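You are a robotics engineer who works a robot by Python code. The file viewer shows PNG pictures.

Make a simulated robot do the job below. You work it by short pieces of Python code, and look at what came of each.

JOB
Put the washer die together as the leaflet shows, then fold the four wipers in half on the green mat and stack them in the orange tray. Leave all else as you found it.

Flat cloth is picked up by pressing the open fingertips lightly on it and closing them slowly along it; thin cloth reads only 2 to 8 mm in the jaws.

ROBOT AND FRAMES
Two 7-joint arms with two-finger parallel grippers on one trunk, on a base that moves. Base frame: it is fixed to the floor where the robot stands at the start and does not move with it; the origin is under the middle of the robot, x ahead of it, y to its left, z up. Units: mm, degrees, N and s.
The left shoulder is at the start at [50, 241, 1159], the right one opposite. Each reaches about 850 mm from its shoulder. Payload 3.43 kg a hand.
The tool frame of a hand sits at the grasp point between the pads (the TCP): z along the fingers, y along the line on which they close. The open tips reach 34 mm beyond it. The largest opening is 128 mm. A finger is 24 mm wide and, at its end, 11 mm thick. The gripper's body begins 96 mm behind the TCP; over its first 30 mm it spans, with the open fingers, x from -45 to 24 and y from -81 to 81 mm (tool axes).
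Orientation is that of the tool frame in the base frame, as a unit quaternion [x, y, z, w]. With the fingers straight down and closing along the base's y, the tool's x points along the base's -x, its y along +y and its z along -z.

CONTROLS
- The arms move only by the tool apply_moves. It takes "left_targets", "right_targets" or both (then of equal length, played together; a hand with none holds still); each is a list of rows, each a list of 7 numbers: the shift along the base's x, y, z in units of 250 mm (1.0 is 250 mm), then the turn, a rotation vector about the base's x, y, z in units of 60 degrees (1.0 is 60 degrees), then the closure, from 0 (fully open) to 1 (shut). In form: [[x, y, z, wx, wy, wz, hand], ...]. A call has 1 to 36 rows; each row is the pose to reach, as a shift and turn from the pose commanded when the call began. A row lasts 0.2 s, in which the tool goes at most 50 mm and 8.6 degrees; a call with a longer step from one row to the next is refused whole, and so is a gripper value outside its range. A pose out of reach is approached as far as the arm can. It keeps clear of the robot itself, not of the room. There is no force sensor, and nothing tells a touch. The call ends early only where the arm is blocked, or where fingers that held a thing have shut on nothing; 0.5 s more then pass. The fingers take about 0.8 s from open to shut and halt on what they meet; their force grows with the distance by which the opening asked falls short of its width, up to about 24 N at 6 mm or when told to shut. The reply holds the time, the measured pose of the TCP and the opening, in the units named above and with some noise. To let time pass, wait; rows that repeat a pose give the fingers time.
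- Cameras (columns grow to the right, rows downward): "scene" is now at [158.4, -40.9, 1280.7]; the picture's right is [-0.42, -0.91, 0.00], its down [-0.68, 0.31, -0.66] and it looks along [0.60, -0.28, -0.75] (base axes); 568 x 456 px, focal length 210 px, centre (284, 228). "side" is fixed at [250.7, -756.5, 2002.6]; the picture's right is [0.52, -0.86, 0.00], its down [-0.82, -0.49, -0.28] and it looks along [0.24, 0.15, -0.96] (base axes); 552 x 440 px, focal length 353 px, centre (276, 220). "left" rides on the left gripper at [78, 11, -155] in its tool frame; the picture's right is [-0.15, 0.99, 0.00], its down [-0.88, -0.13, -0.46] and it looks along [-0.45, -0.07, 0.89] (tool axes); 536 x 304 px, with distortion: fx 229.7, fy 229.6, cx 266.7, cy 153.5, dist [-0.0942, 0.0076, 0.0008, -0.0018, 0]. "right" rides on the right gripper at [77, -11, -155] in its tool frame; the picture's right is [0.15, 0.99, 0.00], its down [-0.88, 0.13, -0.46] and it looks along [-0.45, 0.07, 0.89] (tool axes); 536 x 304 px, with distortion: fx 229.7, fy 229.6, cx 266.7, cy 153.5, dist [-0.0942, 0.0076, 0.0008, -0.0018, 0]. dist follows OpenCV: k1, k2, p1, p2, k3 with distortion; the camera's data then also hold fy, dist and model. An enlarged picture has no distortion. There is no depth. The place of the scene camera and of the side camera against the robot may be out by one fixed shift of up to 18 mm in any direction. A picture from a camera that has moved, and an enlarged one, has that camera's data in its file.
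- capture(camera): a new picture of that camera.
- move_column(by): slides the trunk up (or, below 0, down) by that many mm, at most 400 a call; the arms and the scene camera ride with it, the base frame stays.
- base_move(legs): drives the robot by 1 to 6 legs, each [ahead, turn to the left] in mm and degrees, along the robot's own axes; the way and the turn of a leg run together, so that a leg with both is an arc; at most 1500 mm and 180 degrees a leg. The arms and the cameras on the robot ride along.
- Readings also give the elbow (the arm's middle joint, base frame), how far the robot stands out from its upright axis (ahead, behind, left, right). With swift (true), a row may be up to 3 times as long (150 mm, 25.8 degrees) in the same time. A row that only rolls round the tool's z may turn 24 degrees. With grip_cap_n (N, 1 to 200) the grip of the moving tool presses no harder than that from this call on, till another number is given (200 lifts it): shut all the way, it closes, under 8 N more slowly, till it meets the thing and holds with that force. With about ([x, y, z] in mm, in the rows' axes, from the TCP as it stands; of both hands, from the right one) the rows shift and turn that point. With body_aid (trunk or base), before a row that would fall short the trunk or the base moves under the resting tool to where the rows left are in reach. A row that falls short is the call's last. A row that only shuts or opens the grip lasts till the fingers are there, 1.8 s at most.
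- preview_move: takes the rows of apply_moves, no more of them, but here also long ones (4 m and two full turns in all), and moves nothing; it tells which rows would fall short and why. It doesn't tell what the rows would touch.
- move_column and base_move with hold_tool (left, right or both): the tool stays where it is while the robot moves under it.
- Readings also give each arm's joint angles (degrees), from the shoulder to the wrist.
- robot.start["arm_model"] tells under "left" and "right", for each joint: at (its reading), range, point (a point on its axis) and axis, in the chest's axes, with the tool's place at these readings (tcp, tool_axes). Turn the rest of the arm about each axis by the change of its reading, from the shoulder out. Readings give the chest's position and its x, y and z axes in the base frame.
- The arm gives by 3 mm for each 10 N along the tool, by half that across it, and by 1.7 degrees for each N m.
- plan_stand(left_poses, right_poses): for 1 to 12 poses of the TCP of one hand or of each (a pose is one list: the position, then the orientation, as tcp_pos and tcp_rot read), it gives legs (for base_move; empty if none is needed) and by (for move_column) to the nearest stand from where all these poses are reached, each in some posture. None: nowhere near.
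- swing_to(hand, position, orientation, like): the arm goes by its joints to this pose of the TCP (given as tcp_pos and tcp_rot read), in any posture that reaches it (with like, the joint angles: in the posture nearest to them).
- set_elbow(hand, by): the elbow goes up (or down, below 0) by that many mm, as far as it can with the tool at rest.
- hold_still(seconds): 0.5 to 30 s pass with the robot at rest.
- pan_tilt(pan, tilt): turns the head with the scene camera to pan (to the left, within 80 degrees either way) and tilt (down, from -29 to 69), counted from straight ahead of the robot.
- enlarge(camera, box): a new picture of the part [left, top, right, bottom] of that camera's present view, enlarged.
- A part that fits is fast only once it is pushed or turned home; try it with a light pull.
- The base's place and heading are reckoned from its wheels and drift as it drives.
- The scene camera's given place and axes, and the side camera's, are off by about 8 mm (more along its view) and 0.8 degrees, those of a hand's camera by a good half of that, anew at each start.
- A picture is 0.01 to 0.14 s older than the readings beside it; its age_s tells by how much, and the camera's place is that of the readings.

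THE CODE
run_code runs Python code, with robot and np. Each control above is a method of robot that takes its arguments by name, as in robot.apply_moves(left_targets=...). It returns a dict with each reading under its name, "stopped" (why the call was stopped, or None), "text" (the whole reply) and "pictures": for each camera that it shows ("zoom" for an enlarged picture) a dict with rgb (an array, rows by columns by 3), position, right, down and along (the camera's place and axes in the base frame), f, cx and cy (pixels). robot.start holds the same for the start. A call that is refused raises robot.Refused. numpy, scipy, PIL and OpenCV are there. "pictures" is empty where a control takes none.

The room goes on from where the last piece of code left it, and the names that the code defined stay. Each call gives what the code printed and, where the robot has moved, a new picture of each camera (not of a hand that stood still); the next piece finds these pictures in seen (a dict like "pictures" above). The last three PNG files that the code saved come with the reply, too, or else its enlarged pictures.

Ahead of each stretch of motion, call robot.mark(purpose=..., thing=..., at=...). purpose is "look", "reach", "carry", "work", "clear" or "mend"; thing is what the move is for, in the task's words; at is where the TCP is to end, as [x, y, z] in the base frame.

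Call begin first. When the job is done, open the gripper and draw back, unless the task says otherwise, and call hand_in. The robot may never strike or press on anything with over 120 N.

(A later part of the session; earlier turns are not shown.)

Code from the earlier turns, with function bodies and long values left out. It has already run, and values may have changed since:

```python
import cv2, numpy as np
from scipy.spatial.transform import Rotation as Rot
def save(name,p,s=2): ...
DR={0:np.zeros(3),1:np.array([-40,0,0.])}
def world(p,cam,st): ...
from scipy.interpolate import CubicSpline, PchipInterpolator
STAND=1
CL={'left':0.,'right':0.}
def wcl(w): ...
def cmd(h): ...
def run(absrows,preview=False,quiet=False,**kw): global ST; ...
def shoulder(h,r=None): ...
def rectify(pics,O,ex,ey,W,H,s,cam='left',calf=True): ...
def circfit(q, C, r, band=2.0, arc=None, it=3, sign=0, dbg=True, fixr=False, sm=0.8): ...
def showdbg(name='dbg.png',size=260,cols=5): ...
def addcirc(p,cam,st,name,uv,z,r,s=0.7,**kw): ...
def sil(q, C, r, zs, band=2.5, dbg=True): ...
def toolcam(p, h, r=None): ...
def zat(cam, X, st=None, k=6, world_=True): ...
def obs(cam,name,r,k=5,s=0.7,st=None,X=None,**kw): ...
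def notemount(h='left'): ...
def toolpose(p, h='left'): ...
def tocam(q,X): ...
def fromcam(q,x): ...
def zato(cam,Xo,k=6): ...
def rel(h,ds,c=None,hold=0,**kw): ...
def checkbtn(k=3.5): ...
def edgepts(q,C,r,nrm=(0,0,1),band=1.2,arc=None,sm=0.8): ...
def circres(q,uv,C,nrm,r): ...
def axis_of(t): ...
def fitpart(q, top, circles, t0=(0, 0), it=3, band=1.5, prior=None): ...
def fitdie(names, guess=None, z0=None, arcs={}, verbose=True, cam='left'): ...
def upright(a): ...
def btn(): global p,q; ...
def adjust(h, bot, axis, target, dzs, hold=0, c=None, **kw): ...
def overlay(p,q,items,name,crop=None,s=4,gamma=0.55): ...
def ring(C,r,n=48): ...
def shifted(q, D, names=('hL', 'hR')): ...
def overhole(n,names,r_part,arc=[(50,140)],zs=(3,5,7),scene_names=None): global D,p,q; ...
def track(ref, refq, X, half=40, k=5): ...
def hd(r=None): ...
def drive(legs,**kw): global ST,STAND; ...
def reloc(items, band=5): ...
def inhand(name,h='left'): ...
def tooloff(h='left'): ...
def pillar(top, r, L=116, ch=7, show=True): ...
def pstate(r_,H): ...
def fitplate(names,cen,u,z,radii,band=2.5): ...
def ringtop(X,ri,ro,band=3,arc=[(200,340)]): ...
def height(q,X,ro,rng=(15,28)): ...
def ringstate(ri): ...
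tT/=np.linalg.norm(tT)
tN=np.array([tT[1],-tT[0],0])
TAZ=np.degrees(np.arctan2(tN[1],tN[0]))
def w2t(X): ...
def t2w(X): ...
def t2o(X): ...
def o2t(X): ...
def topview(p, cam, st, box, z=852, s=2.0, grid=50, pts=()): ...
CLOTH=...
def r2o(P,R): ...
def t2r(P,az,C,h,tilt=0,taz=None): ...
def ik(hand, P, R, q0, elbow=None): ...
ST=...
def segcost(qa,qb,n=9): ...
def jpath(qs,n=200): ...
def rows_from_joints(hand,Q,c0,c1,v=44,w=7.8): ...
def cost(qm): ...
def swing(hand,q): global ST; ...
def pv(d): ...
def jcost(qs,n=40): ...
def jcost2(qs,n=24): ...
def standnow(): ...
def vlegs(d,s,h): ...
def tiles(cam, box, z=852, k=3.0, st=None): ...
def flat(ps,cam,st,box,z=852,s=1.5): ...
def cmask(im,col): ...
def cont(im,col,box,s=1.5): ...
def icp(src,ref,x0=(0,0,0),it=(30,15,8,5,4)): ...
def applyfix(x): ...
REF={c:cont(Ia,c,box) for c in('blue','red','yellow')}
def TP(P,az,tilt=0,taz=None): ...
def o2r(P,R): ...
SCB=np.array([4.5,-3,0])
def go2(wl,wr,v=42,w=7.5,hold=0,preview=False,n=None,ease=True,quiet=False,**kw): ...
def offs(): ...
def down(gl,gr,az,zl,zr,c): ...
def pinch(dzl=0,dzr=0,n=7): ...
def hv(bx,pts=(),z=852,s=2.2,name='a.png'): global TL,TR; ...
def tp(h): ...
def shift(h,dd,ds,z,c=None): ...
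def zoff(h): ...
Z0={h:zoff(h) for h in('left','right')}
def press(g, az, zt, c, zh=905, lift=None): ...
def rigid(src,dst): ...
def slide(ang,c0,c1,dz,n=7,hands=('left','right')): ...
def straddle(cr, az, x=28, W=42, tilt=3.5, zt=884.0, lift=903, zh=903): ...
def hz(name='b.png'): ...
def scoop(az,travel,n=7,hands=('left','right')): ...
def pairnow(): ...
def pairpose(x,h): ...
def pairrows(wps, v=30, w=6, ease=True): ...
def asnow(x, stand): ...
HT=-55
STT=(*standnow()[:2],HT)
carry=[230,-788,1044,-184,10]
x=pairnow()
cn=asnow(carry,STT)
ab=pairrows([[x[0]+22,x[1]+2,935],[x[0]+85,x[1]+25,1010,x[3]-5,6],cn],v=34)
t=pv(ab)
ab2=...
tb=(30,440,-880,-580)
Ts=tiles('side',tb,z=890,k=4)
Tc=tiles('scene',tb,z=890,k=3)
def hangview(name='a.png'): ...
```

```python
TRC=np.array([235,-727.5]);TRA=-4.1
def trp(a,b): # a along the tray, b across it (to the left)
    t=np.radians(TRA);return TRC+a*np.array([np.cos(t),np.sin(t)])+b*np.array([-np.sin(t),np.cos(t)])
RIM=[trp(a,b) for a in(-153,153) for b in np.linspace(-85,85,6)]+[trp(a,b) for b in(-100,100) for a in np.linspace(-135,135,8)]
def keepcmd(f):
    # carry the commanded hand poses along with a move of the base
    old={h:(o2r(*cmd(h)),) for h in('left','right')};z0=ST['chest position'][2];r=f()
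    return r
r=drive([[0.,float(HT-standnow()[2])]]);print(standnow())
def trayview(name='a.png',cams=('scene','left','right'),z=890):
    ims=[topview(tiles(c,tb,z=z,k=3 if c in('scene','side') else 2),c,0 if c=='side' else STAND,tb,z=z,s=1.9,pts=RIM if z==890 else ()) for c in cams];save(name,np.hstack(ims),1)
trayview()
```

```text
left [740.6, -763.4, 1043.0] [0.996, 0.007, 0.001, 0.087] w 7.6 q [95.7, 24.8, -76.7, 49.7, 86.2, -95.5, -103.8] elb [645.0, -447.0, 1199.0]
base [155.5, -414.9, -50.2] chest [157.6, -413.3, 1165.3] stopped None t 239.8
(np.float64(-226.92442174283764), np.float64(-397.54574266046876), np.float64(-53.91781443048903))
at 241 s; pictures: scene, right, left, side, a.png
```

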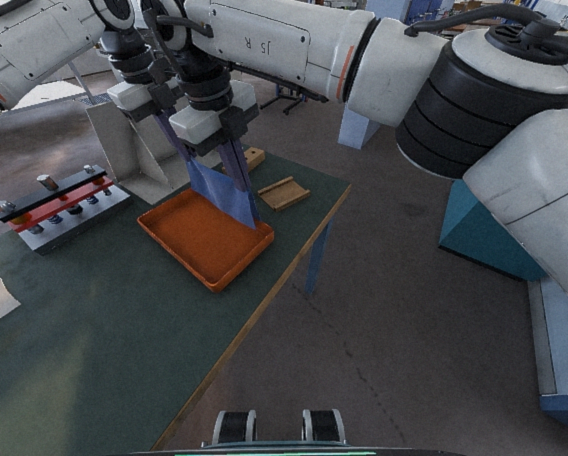

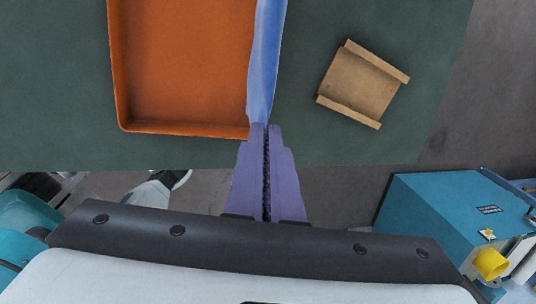

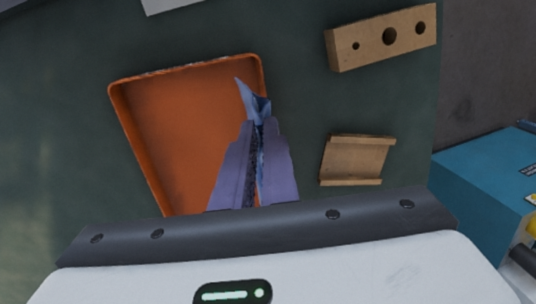

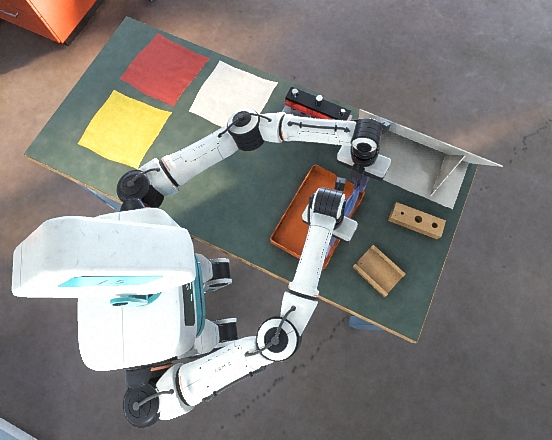

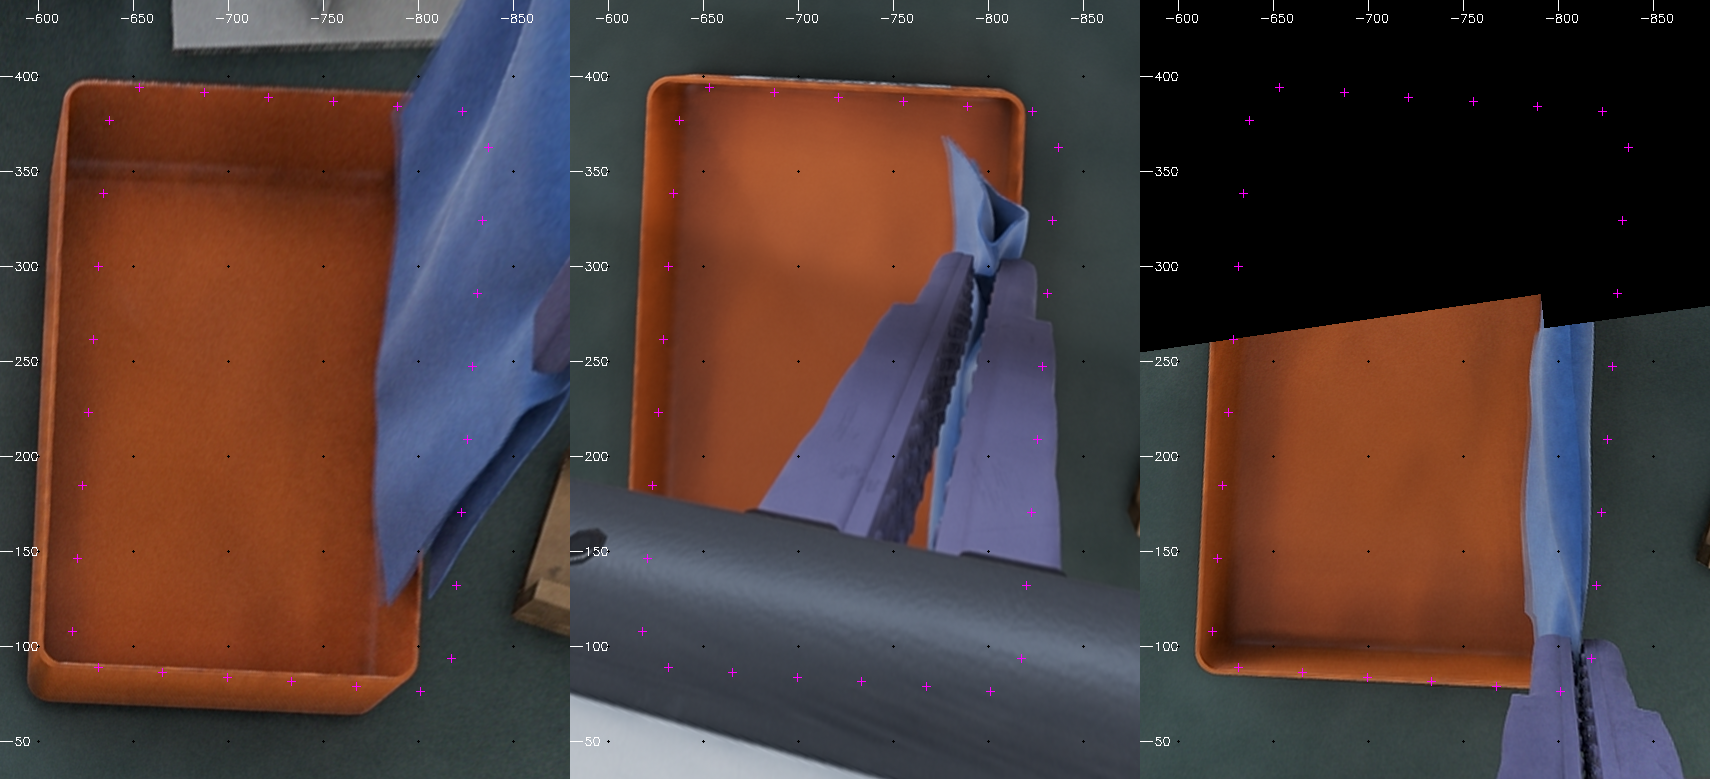

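```python
def rimmodel():
    P=[];r_=11
    for sa,sb,a0 in((1,1,0),(-1,1,90),(-1,-1,180),(1,-1,270)):
        for t in np.radians(np.arange(a0,a0+91,6)): P.append((sa*(153-r_)+r_*np.cos(t),sb*(100-r_)+r_*np.sin(t)))
    P=np.array(P+P[:1]);S=np.r_[0,np.cumsum(np.linalg.norm(np.diff(P,axis=0),axis=1))];s=np.arange(0,S[-1],0.4)
    return np.array([trp(a,b) for a,b in zip(np.interp(s,S,P[:,0]),np.interp(s,S,P[:,1]))])
RIMM=rimmodel()
def traylocal(cams=('left','right'),apply=True):
    src=[];bb=(10,460,-900,-560)
    for c in cams:
        im=flat(tiles(c,bb,z=890,k=2),c,STAND,bb,z=890,s=1.5);f=cv2.GaussianBlur(im,(0,0),1.0).astype(float)
        org=((f[...,0]-f[...,1]>22)&(f[...,1]-f[...,2]>8)&(f[...,0]>1.45*f[...,1])).astype(np.uint8);mat=((f[...,1]>=f[...,0]+3)&(f[...,1]>=f[...,2]-3)&(f.sum(2)>30)).astype(np.uint8)
        mid=(f[...,0]-f[...,1]>14).astype(np.uint8);edge=mid-cv2.erode(mid,np.ones((3,3),np.uint8))
        k=np.ones((9,9),np.uint8);e=(edge>0)&(cv2.dilate(org,k)>0)&(cv2.dilate(cv2.erode(mat,np.ones((3,3),np.uint8)),np.ones((13,13),np.uint8))>0)
        y,x=np.nonzero(e);src.append(np.c_[bb[1]-y/1.5,bb[3]-x/1.5][::2]);print(c,len(y))
    src=np.vstack(src);x,m=icp(src,RIMM);print('fix',x,'median',m)
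    if apply: applyfix(x)
    return x
traylocal();print(standnow());trayview();print(pairnow())
```

```text
left 764
right 543
fix [ 2.   2.5 -1.9] median 0.8562664564429983
(np.float64(-224.8833490467609), np.float64(-395.08362520036377), np.float64(-55.85747184782764))
[ 227.3 -791.8 1043.6 -184.6   10.   192.1    1. ]
at 242 s; pictures: a.png
```

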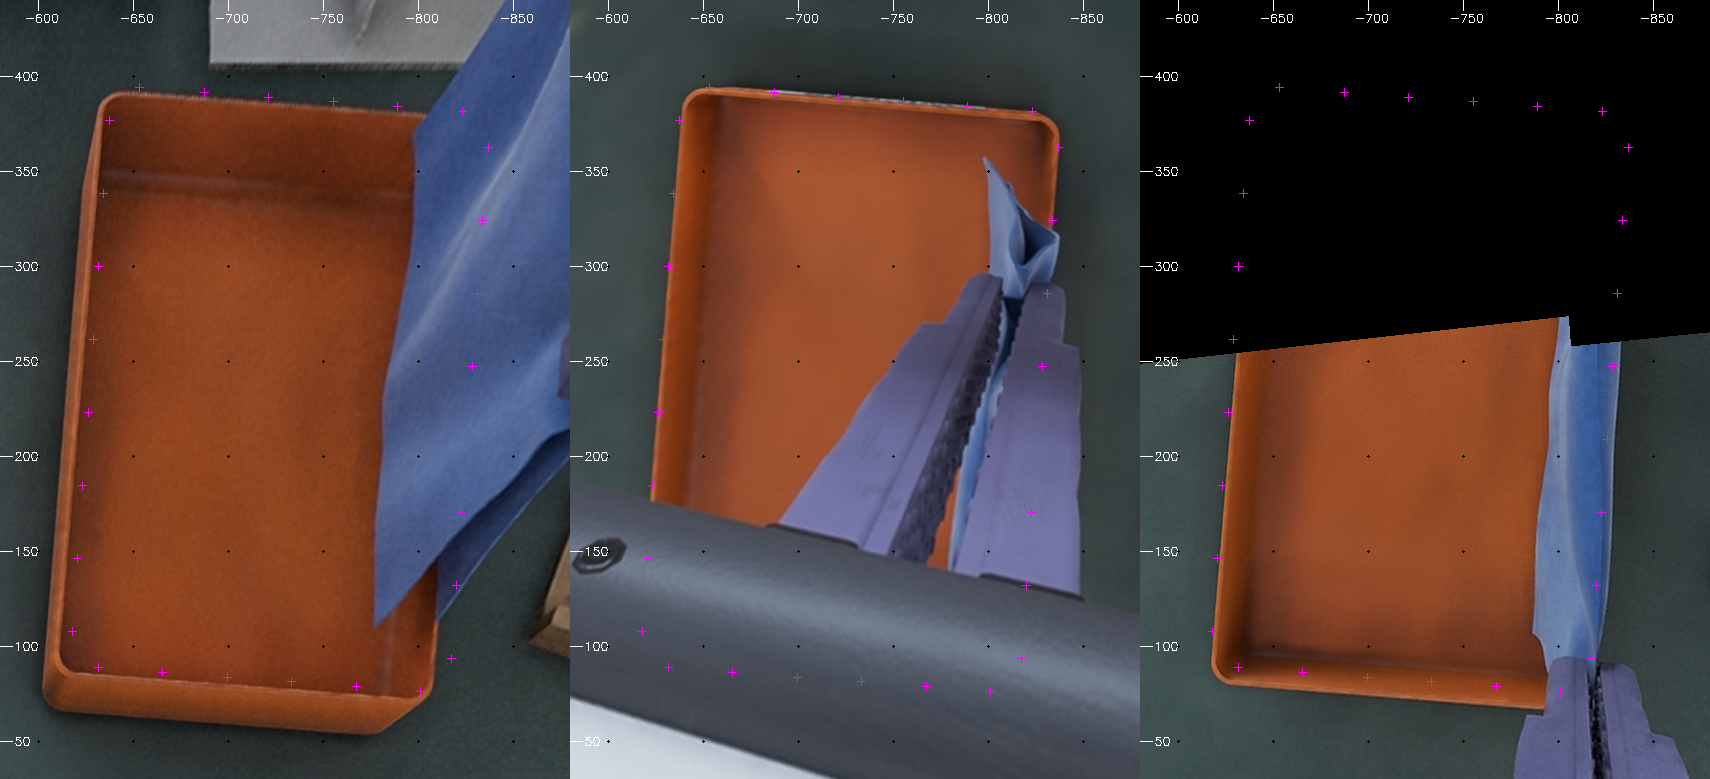

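```python
AZT=-180+TRA
def lay(dz=0,b0=-68,b1=49,a=0):
    prof=[(b0,1012),(b0+7,995),(b0+50,960),(b0+88,924),(b1-6,902),(b1,897)]
    return pairrows([[*trp(a,b),z+dz,AZT,10] for b,z in prof],v=20)
ab=lay();t=pv(ab);print(len(ab['left']),t)
if t.startswith('every'):
    robot.mark(purpose='carry',thing='folded blue wiper',at=[float(v) for v in ab['left'][-1][0]])
    r=run(ab);offs();trayview(z=857);hz()
```

```text
12 right hand would fall short: row 11, 12 (row 11: the arm would meet the robot's body; short by 14.0 mm and 0.0 degrees; no clear posture reaches the last pose from here; it does with the tool turned by [15.0, 0.0, 0.0] degrees about the base axes; with body_aid the robot looks for a place from which the rows are in reach)
at 242 s; pictures: scene, side
```

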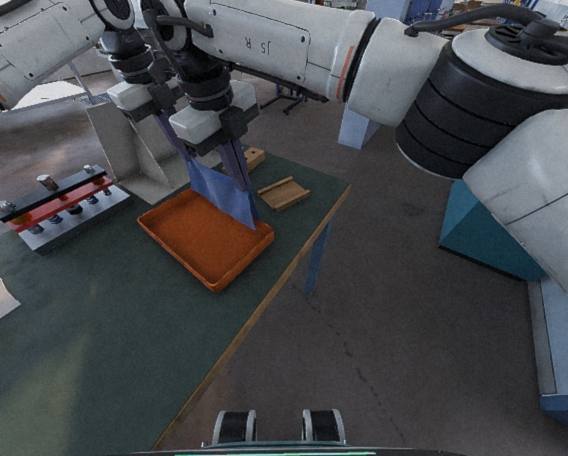

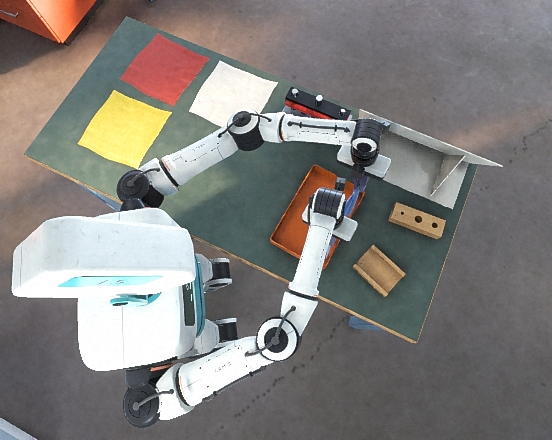

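```python
def lay(dz=0,b0=-74,b1=43,a=0,t1=0,extra=[]):
    prof=[(b0,1012,9),(b0+7,995,8),(b0+50,960,5),(b0+88,924,2),(b1-6,902,t1),(b1,897,t1)]
    return pairrows([[*trp(a,b+34*np.sin(np.radians(t))),z+dz,AZT,t] for b,z,t in prof]+extra,v=20)
print(pv(lay(extra=[[*trp(0,60),900,AZT,0],[*trp(0,55),960,AZT,0]])))
ab=lay();t=pv(ab);print(len(ab['left']),t)
if t.startswith('every'):
    robot.mark(purpose='carry',thing='folded blue wiper',at=[float(v) for v in ab['left'][-1][0]])
    r=run(ab);offs();trayview(z=857);hz()
```

```text
every row is in reach
12 every row is in reach
left [740.4, -654.9, 896.7] [1.0, 0.013, -0.001, 0.001] w 7.7 q [81.3, 41.9, -81.6, 73.7, 83.2, -90.6, -96.9] elb [677.0, -361.0, 1132.0]
right [548.7, -659.6, 898.4] [1.0, 0.014, -0.001, -0.001] w 2.4 q [86.1, -15.2, -91.0, 59.7, -93.2, 88.2, 23.1] elb [269.0, -767.0, 1145.0]
base [155.5, -414.9, -50.2] chest [157.4, -413.2, 1165.6] stopped None t 244.4
["left joints allow a turn about the tool's z of: [70.0, -270.0]", "right joints allow a turn about the tool's z of: [150.0, -190.0]"]
left table [ 333.1 -692.4  896.6] off [-0.7 -1.  -0.4] w 7.7
right table [ 140.8 -678.8  898.5] off [-1.3 -1.2  1.5] w 2.4
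at 244 s; pictures: scene, right, left, side, a.png, b.png
```

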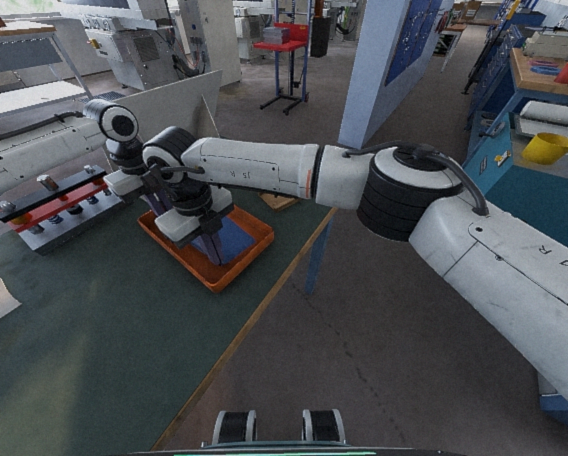

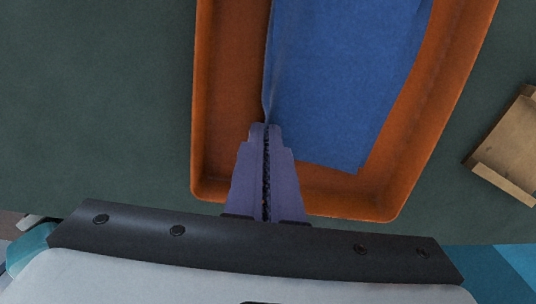

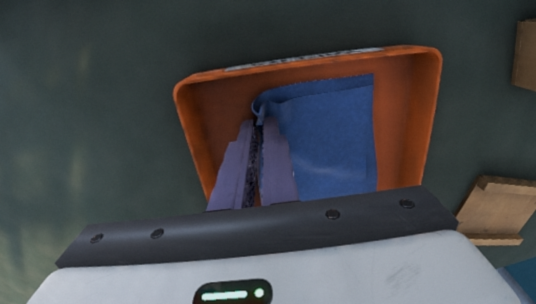

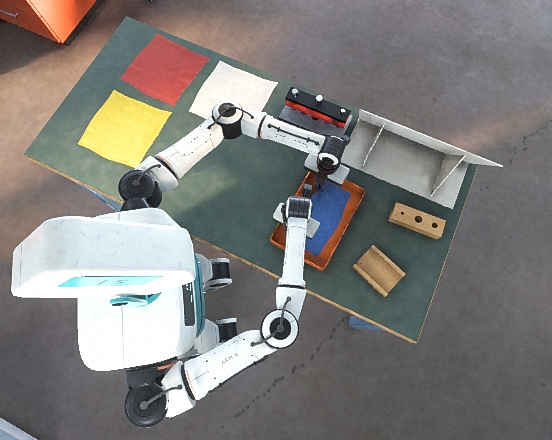

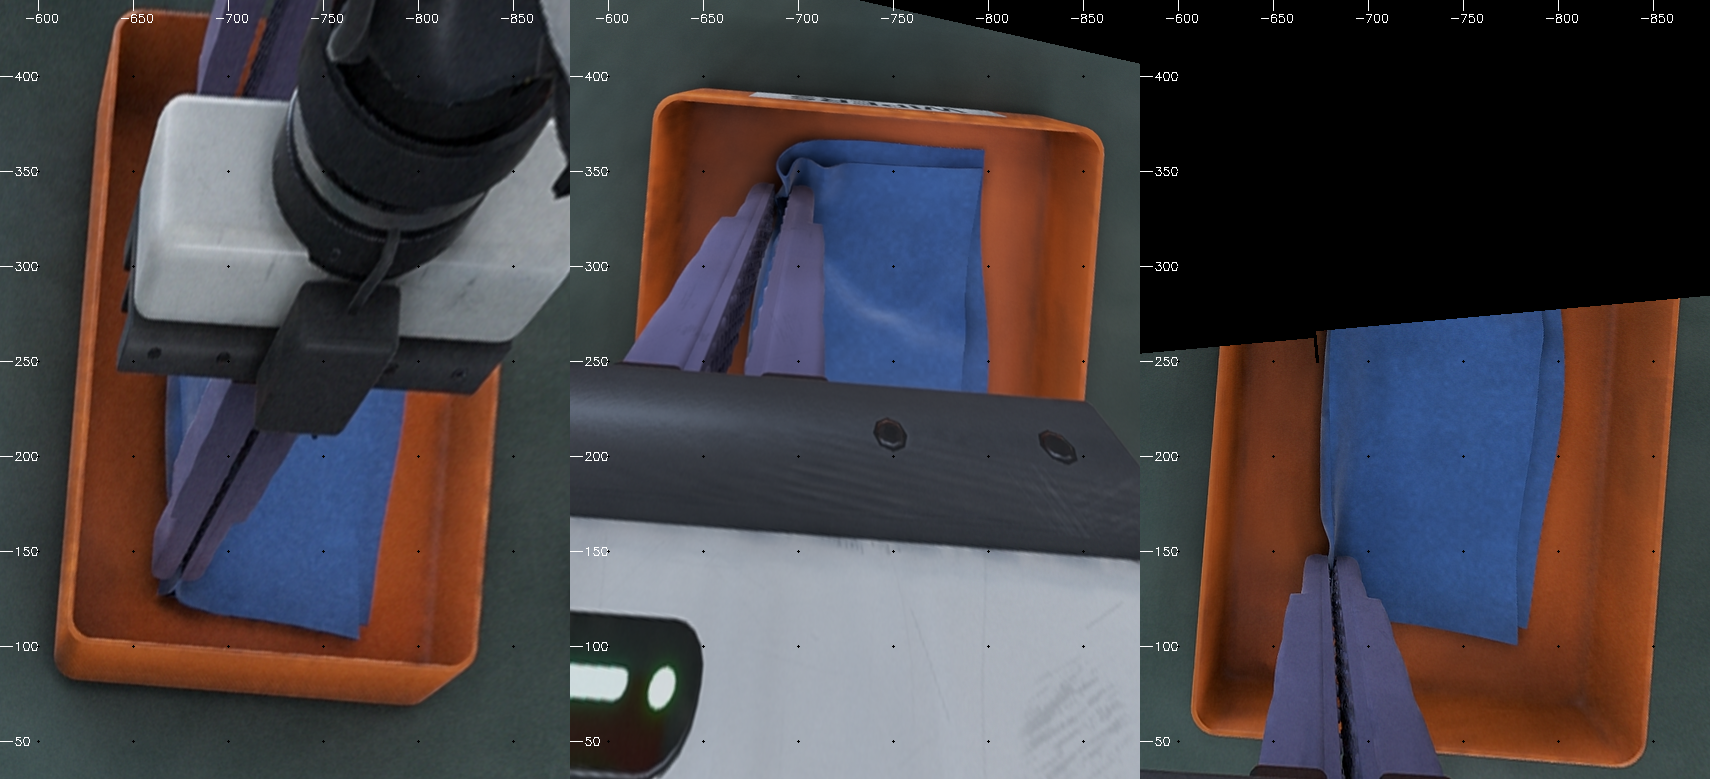

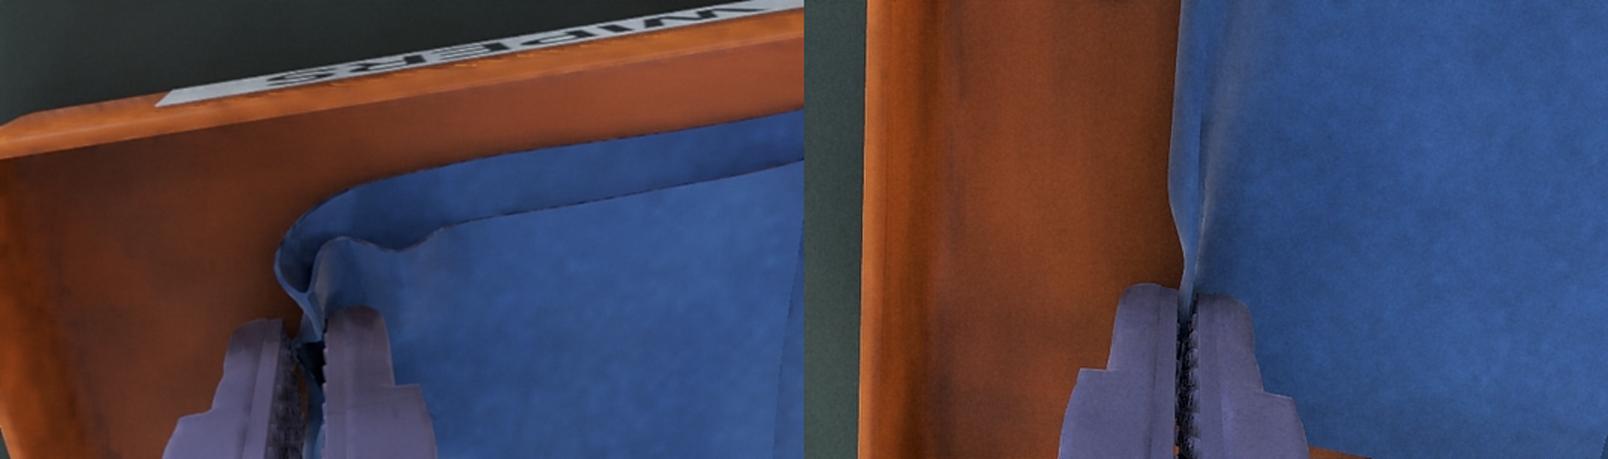

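```python
def letgo(seq,extra=None):
    x=pairnow();u=-np.array([np.cos(np.radians(x[3]+90)),np.sin(np.radians(x[3]+90))]);Y=[]
    for a,dz,w in seq:
        y=x.copy();y[:2]+=u*a;y[2]+=dz;y[6]=wcl(w);Y.append(y)
    return {h:[pairpose(y,h) for y in Y] for h in('left','right')}
LG=[(1,-1,14),(4,-2,28),(9,-2,30),(13,-1,30),(14,4,30),(13,16,30),(10,36,30),(6,54,30),(3,63,30)]
ab=letgo(LG);t=pv(ab);print(t)
if t.startswith('every'):
    robot.mark(purpose='clear',thing='folded blue wiper',at=[float(v) for v in ab['left'][-1][0]])
    r=run(ab);trayview(z=857);hz()
```

```text
every row is in reach
left [740.3, -651.8, 960.7] [1.0, 0.013, -0.001, 0.001] w 30.7 q [86.6, 42.4, -78.5, 74.7, 85.2, -98.2, -96.5] elb [679.0, -360.0, 1155.0]
right [548.3, -656.9, 960.0] [1.0, 0.014, 0.001, -0.001] w 28.4 q [92.1, -15.2, -86.6, 60.4, -89.5, 93.4, 23.7] elb [269.0, -767.0, 1178.0]
base [155.5, -414.9, -50.2] chest [157.7, -413.2, 1165.6] stopped None t 246.8
["left joints allow a turn about the tool's z of: [70.0, -270.0]", "right joints allow a turn about the tool's z of: [150.0, -190.0]"]
at 247 s; pictures: scene, right, left, side, a.png, b.png
```

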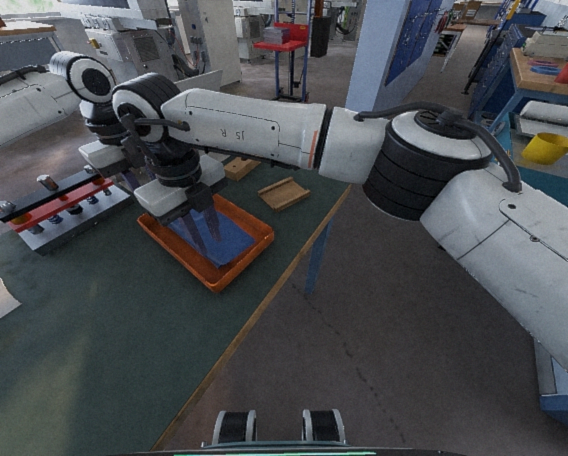

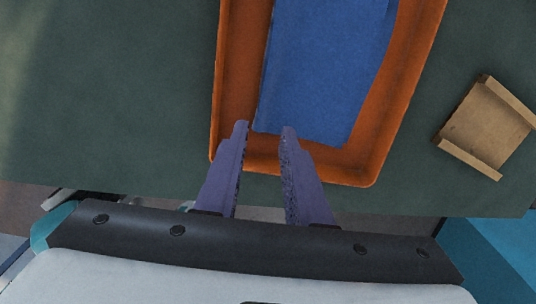

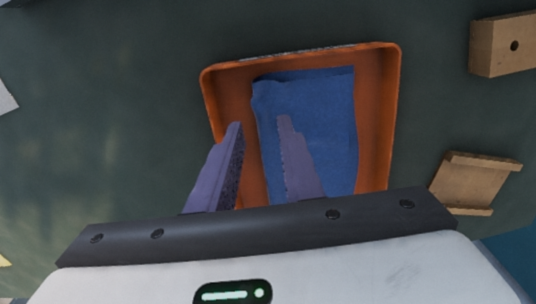

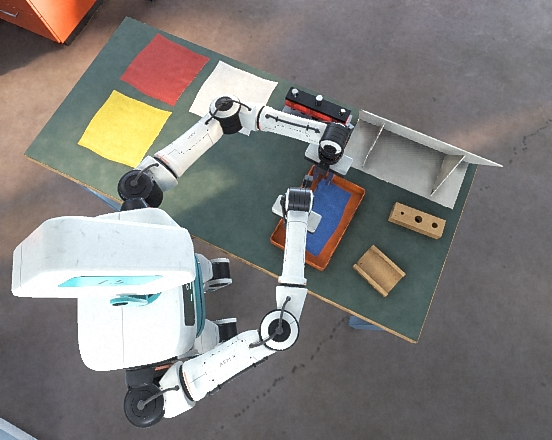

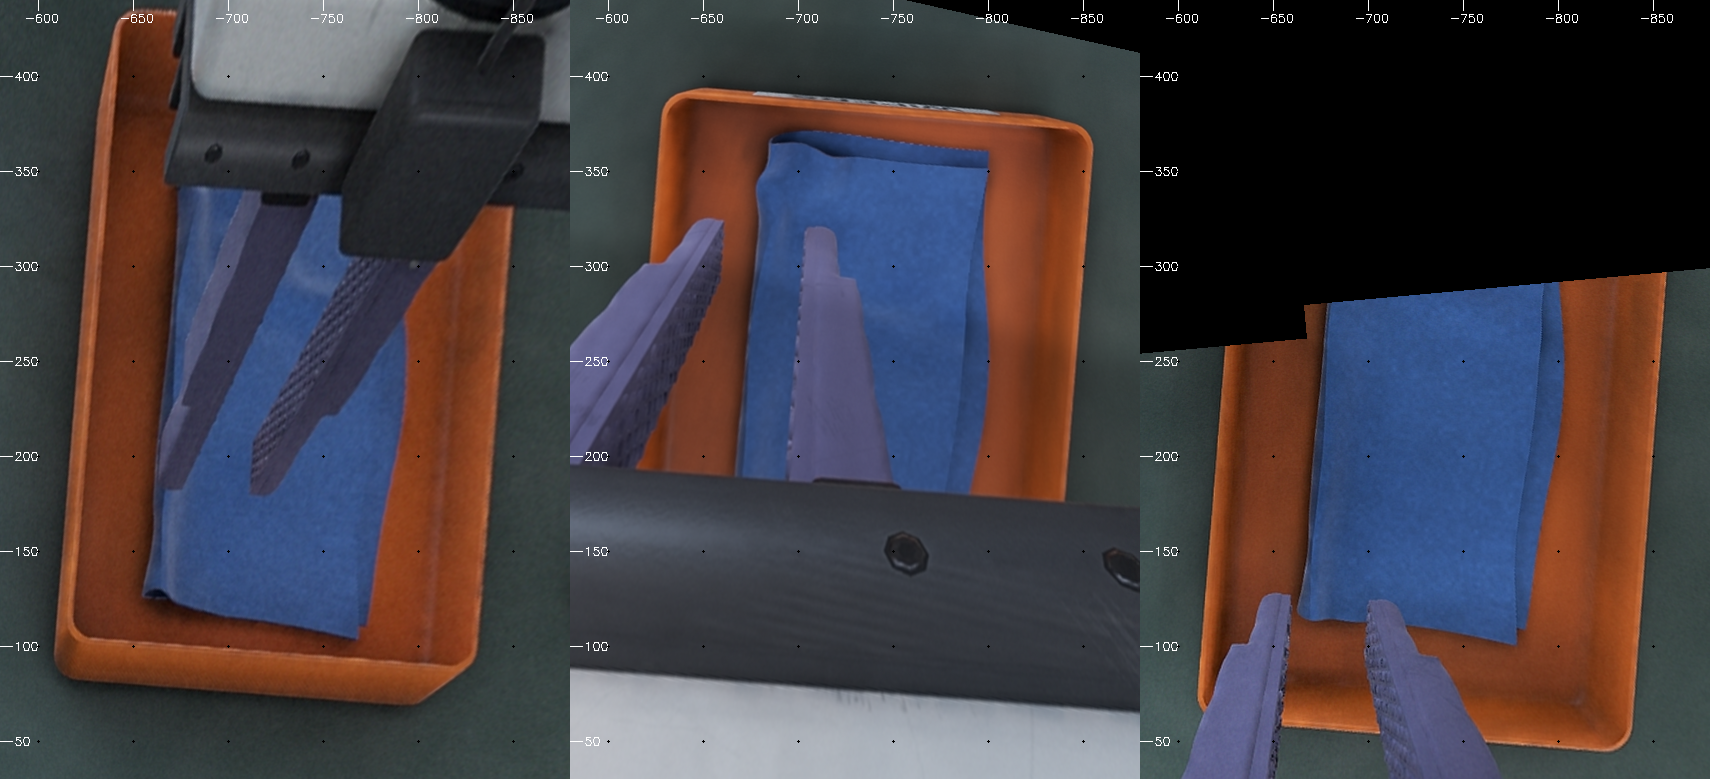

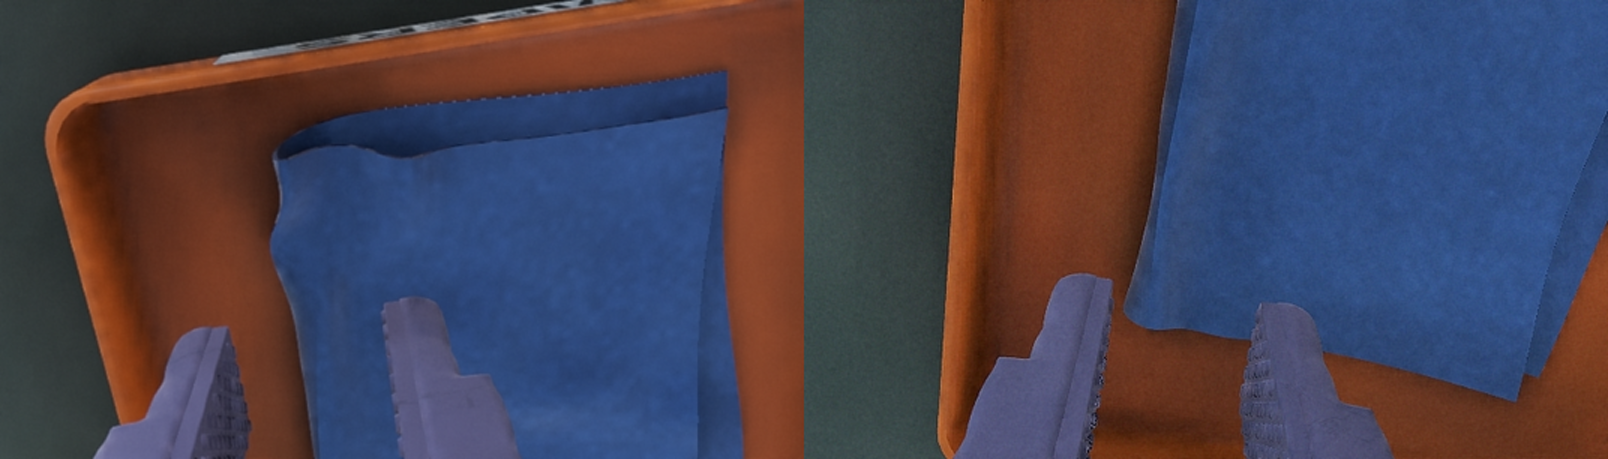

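```python
def turnto(h):
    global STAND
    p0=np.array(standnow());a=(h-p0[2])/1.012;b0=ST['robot x, y, heading'][2];drive([[0.,float(a)]])
    got=(ST['robot x, y, heading'][2]-b0)*1.029;p1=np.array(standnow());applyfix(np.r_[p0[:2]-p1[:2],p0[2]+got-p1[2]]);print(standnow())
robot.mark(purpose='reach',thing='white wiper',at=[float(v) for v in t2o([430,-158,886])])
turnto(9)
box=(-30,700,-450,260)
def matlocal(cols,apply=True):
    global Tc
    Tc=tiles('scene',box);Ib=flat(Tc,'scene',STAND,box)
    src=np.vstack([cont(Ib,c,box)[::4] for c in cols]);x,m=icp(src,np.vstack([REF[c] for c in cols]));print('fix',x+SCB,'median',m)
    if apply: applyfix(x+SCB)
Ia=flat(tiles('side',box),'side',0,box)
allp=[c for k in('white','red','yellow') for c in CLOTH[k]]
ims=[topview(tiles(c,box,k=3 if c=='scene' else 2),c,STAND,box,s=0.85,pts=allp) for c in('scene','left','right')];save('a.png',np.hstack(ims),1)
```

```text
left [635.5, -3.0, 960.2] [0.846, 0.533, 0.0, 0.001] w 30.7 q [86.5, 42.3, -78.4, 74.5, 85.1, -98.1, -96.6] elb [348.0, 75.0, 1155.0]
base [157.9, -413.1, 12.6] chest [157.8, -413.5, 1165.6] stopped None t 250.1
(np.float64(-224.88334904676088), np.float64(-395.08362520036377), np.float64(8.763728152172362))
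at 250 s; pictures: scene, right, left, side, a.png
```

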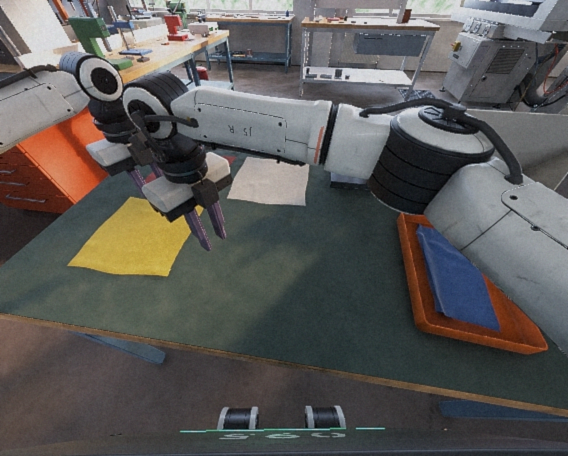

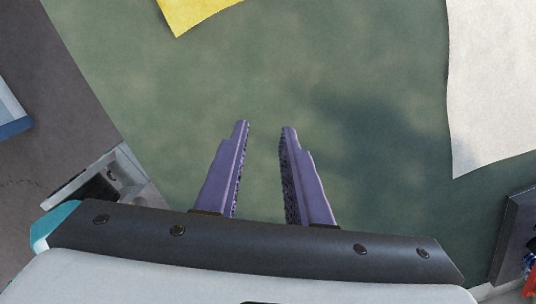

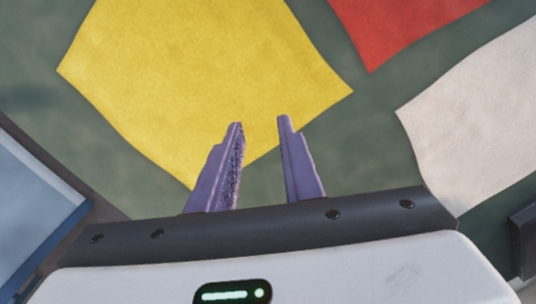

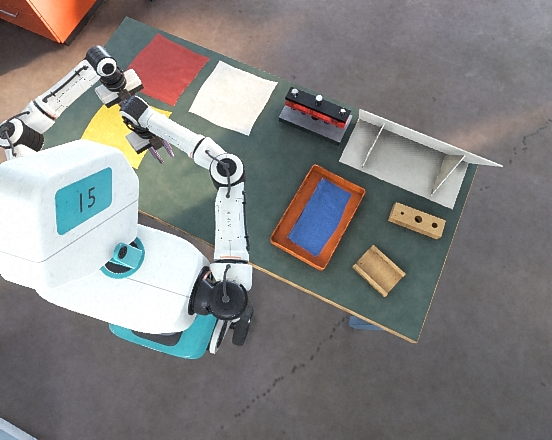

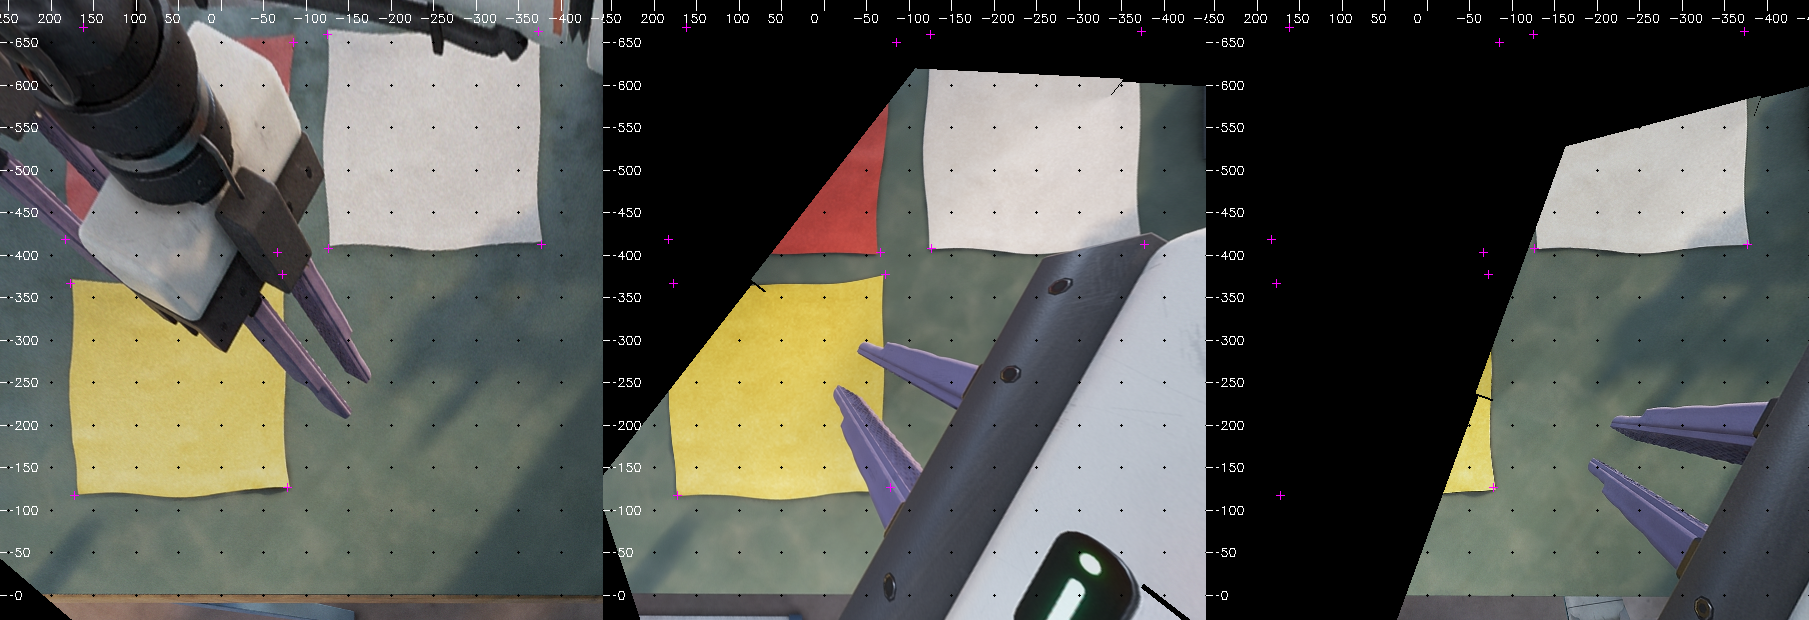

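```python
def withz(ab,k=1.0):
    # allow for each arm's own small sag
    return {h:[(P-[0,0,Z0[h]*min(1,(i+1)/3)],R,c) for i,(P,R,c) in enumerate(v)] for h,v in ab.items()}
Z0={'left':-0.9,'right':0.4}
def touch(x,via=(),up=8,v=36):
    # come down on pair pose x, the last few mm slowly
    x=np.array(x,float);y=x.copy();y[2]+=up
    ab=pairrows(list(via)+[list(y)],v=v)
    for dz in(up*0.45,0):
        y=x.copy();y[2]+=dz
        for h in ab: ab[h].append(pairpose(y,h))
    return withz(ab)
x=[434,-251,885.8,-88.6,14,192,wcl(12)]
ab=touch(x,via=[[425,-245,918,-90,13,192,wcl(12)]]);t=pv(ab);print(len(ab['left']),t)
robot.mark(purpose='reach',thing='white wiper',at=[float(v) for v in ab['left'][-1][0]])
if t.startswith('every'): r=run(ab);offs();hz()
```

```text
13 every row is in reach
left [796.7, -129.5, 888.7] [0.67, 0.732, 0.089, 0.082] w 11.3 q [81.4, 8.8, -78.1, 37.8, 71.5, -76.7, -68.8] elb [447.0, -73.0, 1124.0]
right [814.3, -320.3, 888.5] [0.669, 0.733, 0.091, 0.083] w 11.3 q [86.2, -0.9, -93.7, 37.6, -99.8, 75.1, -42.2] elb [555.0, -545.9, 1144.0]
base [157.8, -413.1, 12.6] chest [156.9, -413.3, 1165.7] stopped None t 253.1
["left joints allow a turn about the tool's z of: [100.0, -240.0]", "right joints allow a turn about the tool's z of: [210.0, -130.0]"]
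left table [ 431.7 -155.4  888.8] off [ 0.1 -0.4  2.1] w 11.3
right table [ 436.3 -347.8  889. ] off [ 0.  -0.8  3.6] w 11.3
at 253 s; pictures: scene, right, left, side, b.png
```

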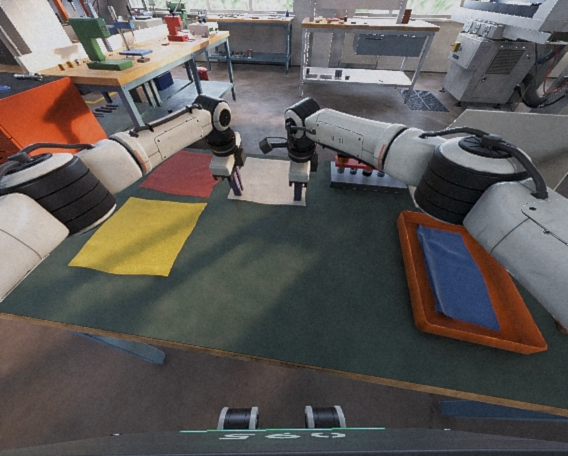

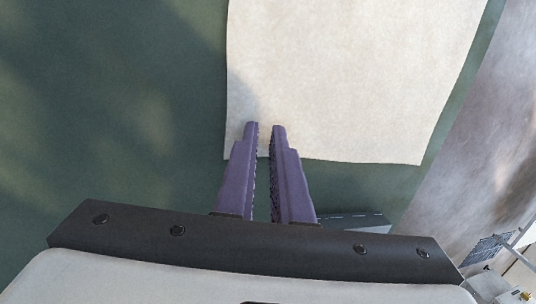

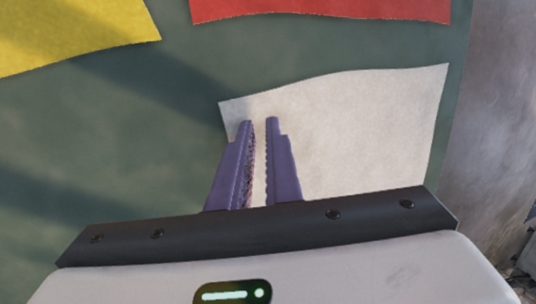

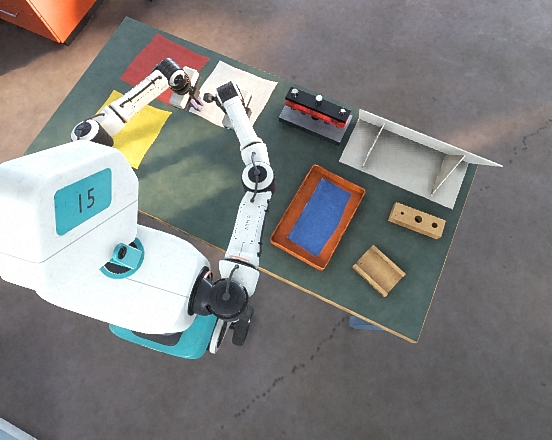

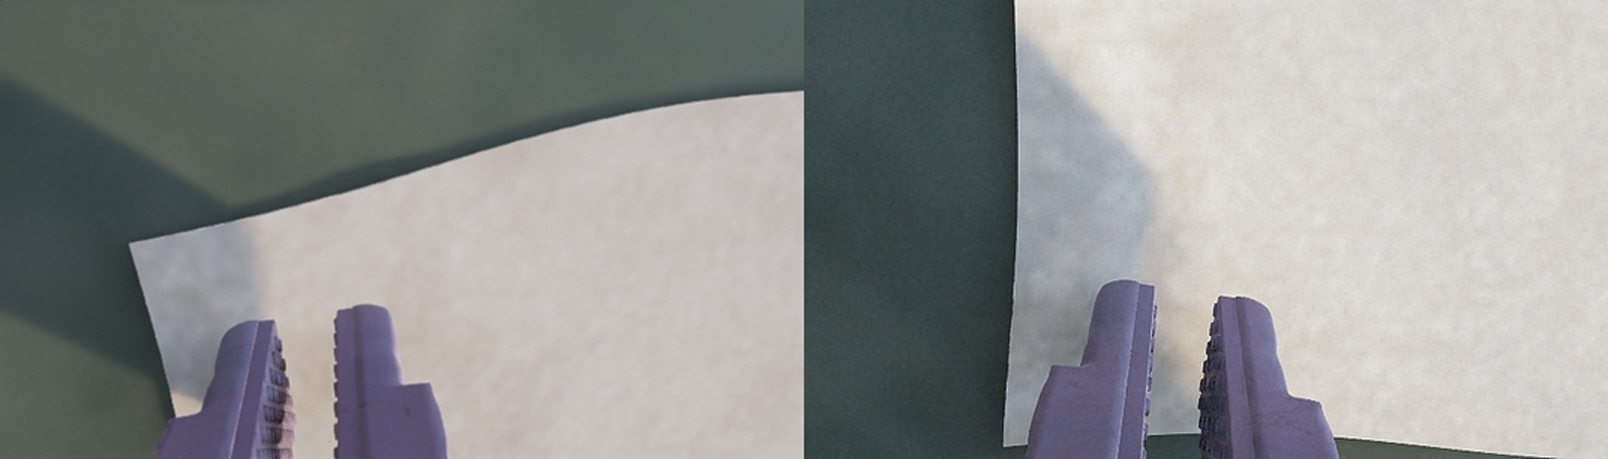

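```python
robot.mark(purpose='carry',thing='white wiper',at=[float(v) for v in t2o([187,-155,887])])
def both(ds,hands=('left','right')):
    return {h:[(t2o(tp(h)+np.array(d,float)),cmd(h)[1],CL[h]) for d in ds] for h in hands}
r=run(both([(-6,0,0.7),(-20,0,0.8),(-38,0,0.8),(-50,0,0.8)]));offs();hz()
```

```text
left [747.0, -132.5, 888.7] [0.669, 0.733, 0.091, 0.083] w 11.0 q [80.3, 21.6, -81.5, 63.7, 71.8, -78.7, -55.2] elb [418.0, -10.0, 1119.0]
right [765.9, -323.8, 888.5] [0.668, 0.733, 0.094, 0.086] w 10.7 q [87.3, 8.0, -95.4, 61.0, -102.5, 76.7, -27.3] elb [566.0, -593.0, 1149.0]
base [157.8, -413.1, 12.6] chest [157.3, -413.4, 1165.7] stopped None t 254.3
["left joints allow a turn about the tool's z of: [110.0, -260.0]", "right joints allow a turn about the tool's z of: [200.0, -140.0]"]
left table [ 382.  -155.1  888.9] off [ 0.3 -0.   1.4] w 11.0
right table [ 387.8 -347.9  888.9] off [ 1.6 -0.8  2.7] w 10.7
at 254 s; pictures: scene, right, left, side, b.png
```

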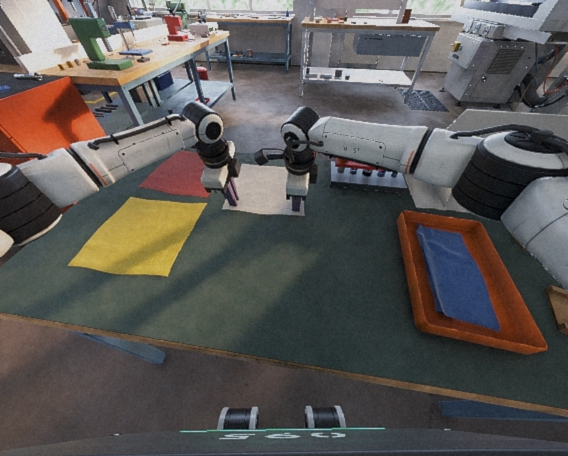

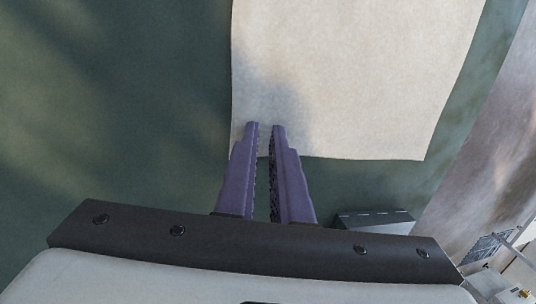

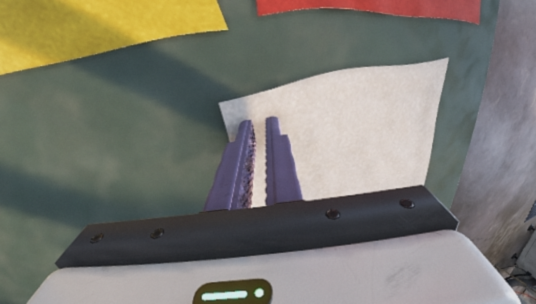

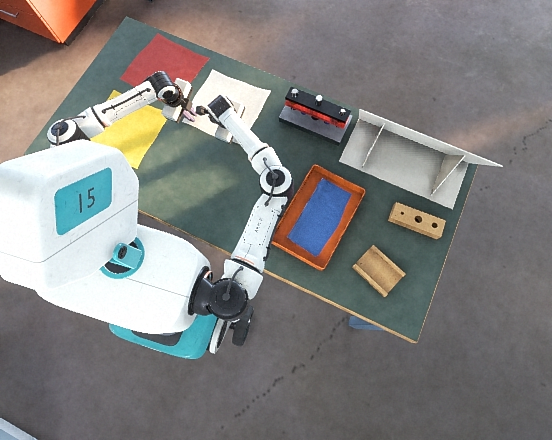

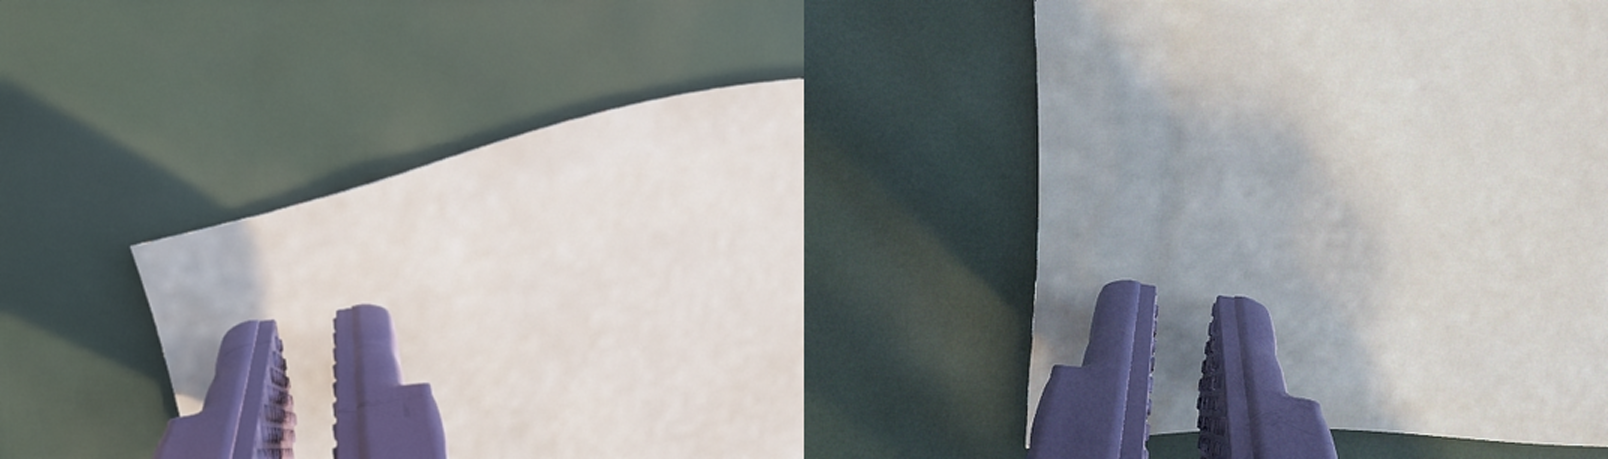

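```python
r=run(both([(-7,0,0),(-22,0,0),(-40,0,0),(-58,0,0),(-73,0,0),(-80,0,0)]));offs();hz()
```

```text
left [667.4, -138.0, 888.7] [0.669, 0.733, 0.091, 0.085] w 10.9 q [77.6, 34.3, -81.1, 90.2, 69.3, -82.2, -41.9] elb [375.0, 45.0, 1111.0]
right [686.5, -329.1, 888.5] [0.669, 0.732, 0.094, 0.084] w 10.8 q [88.3, 14.4, -96.6, 84.2, -105.2, 79.9, -10.5] elb [569.0, -627.0, 1155.0]
base [157.8, -413.1, 12.6] chest [157.6, -413.3, 1165.7] stopped None t 255.9
["left joints allow a turn about the tool's z of: [130.0, -250.0]", "right joints allow a turn about the tool's z of: [210.0, -160.0]"]
left table [ 302.2 -155.2  888.9] off [ 0.5 -0.2  1.4] w 10.9
right table [ 308.2 -348.   888.9] off [ 2.  -0.9  2.7] w 10.8
at 256 s; pictures: scene, right, left, side, b.png
```

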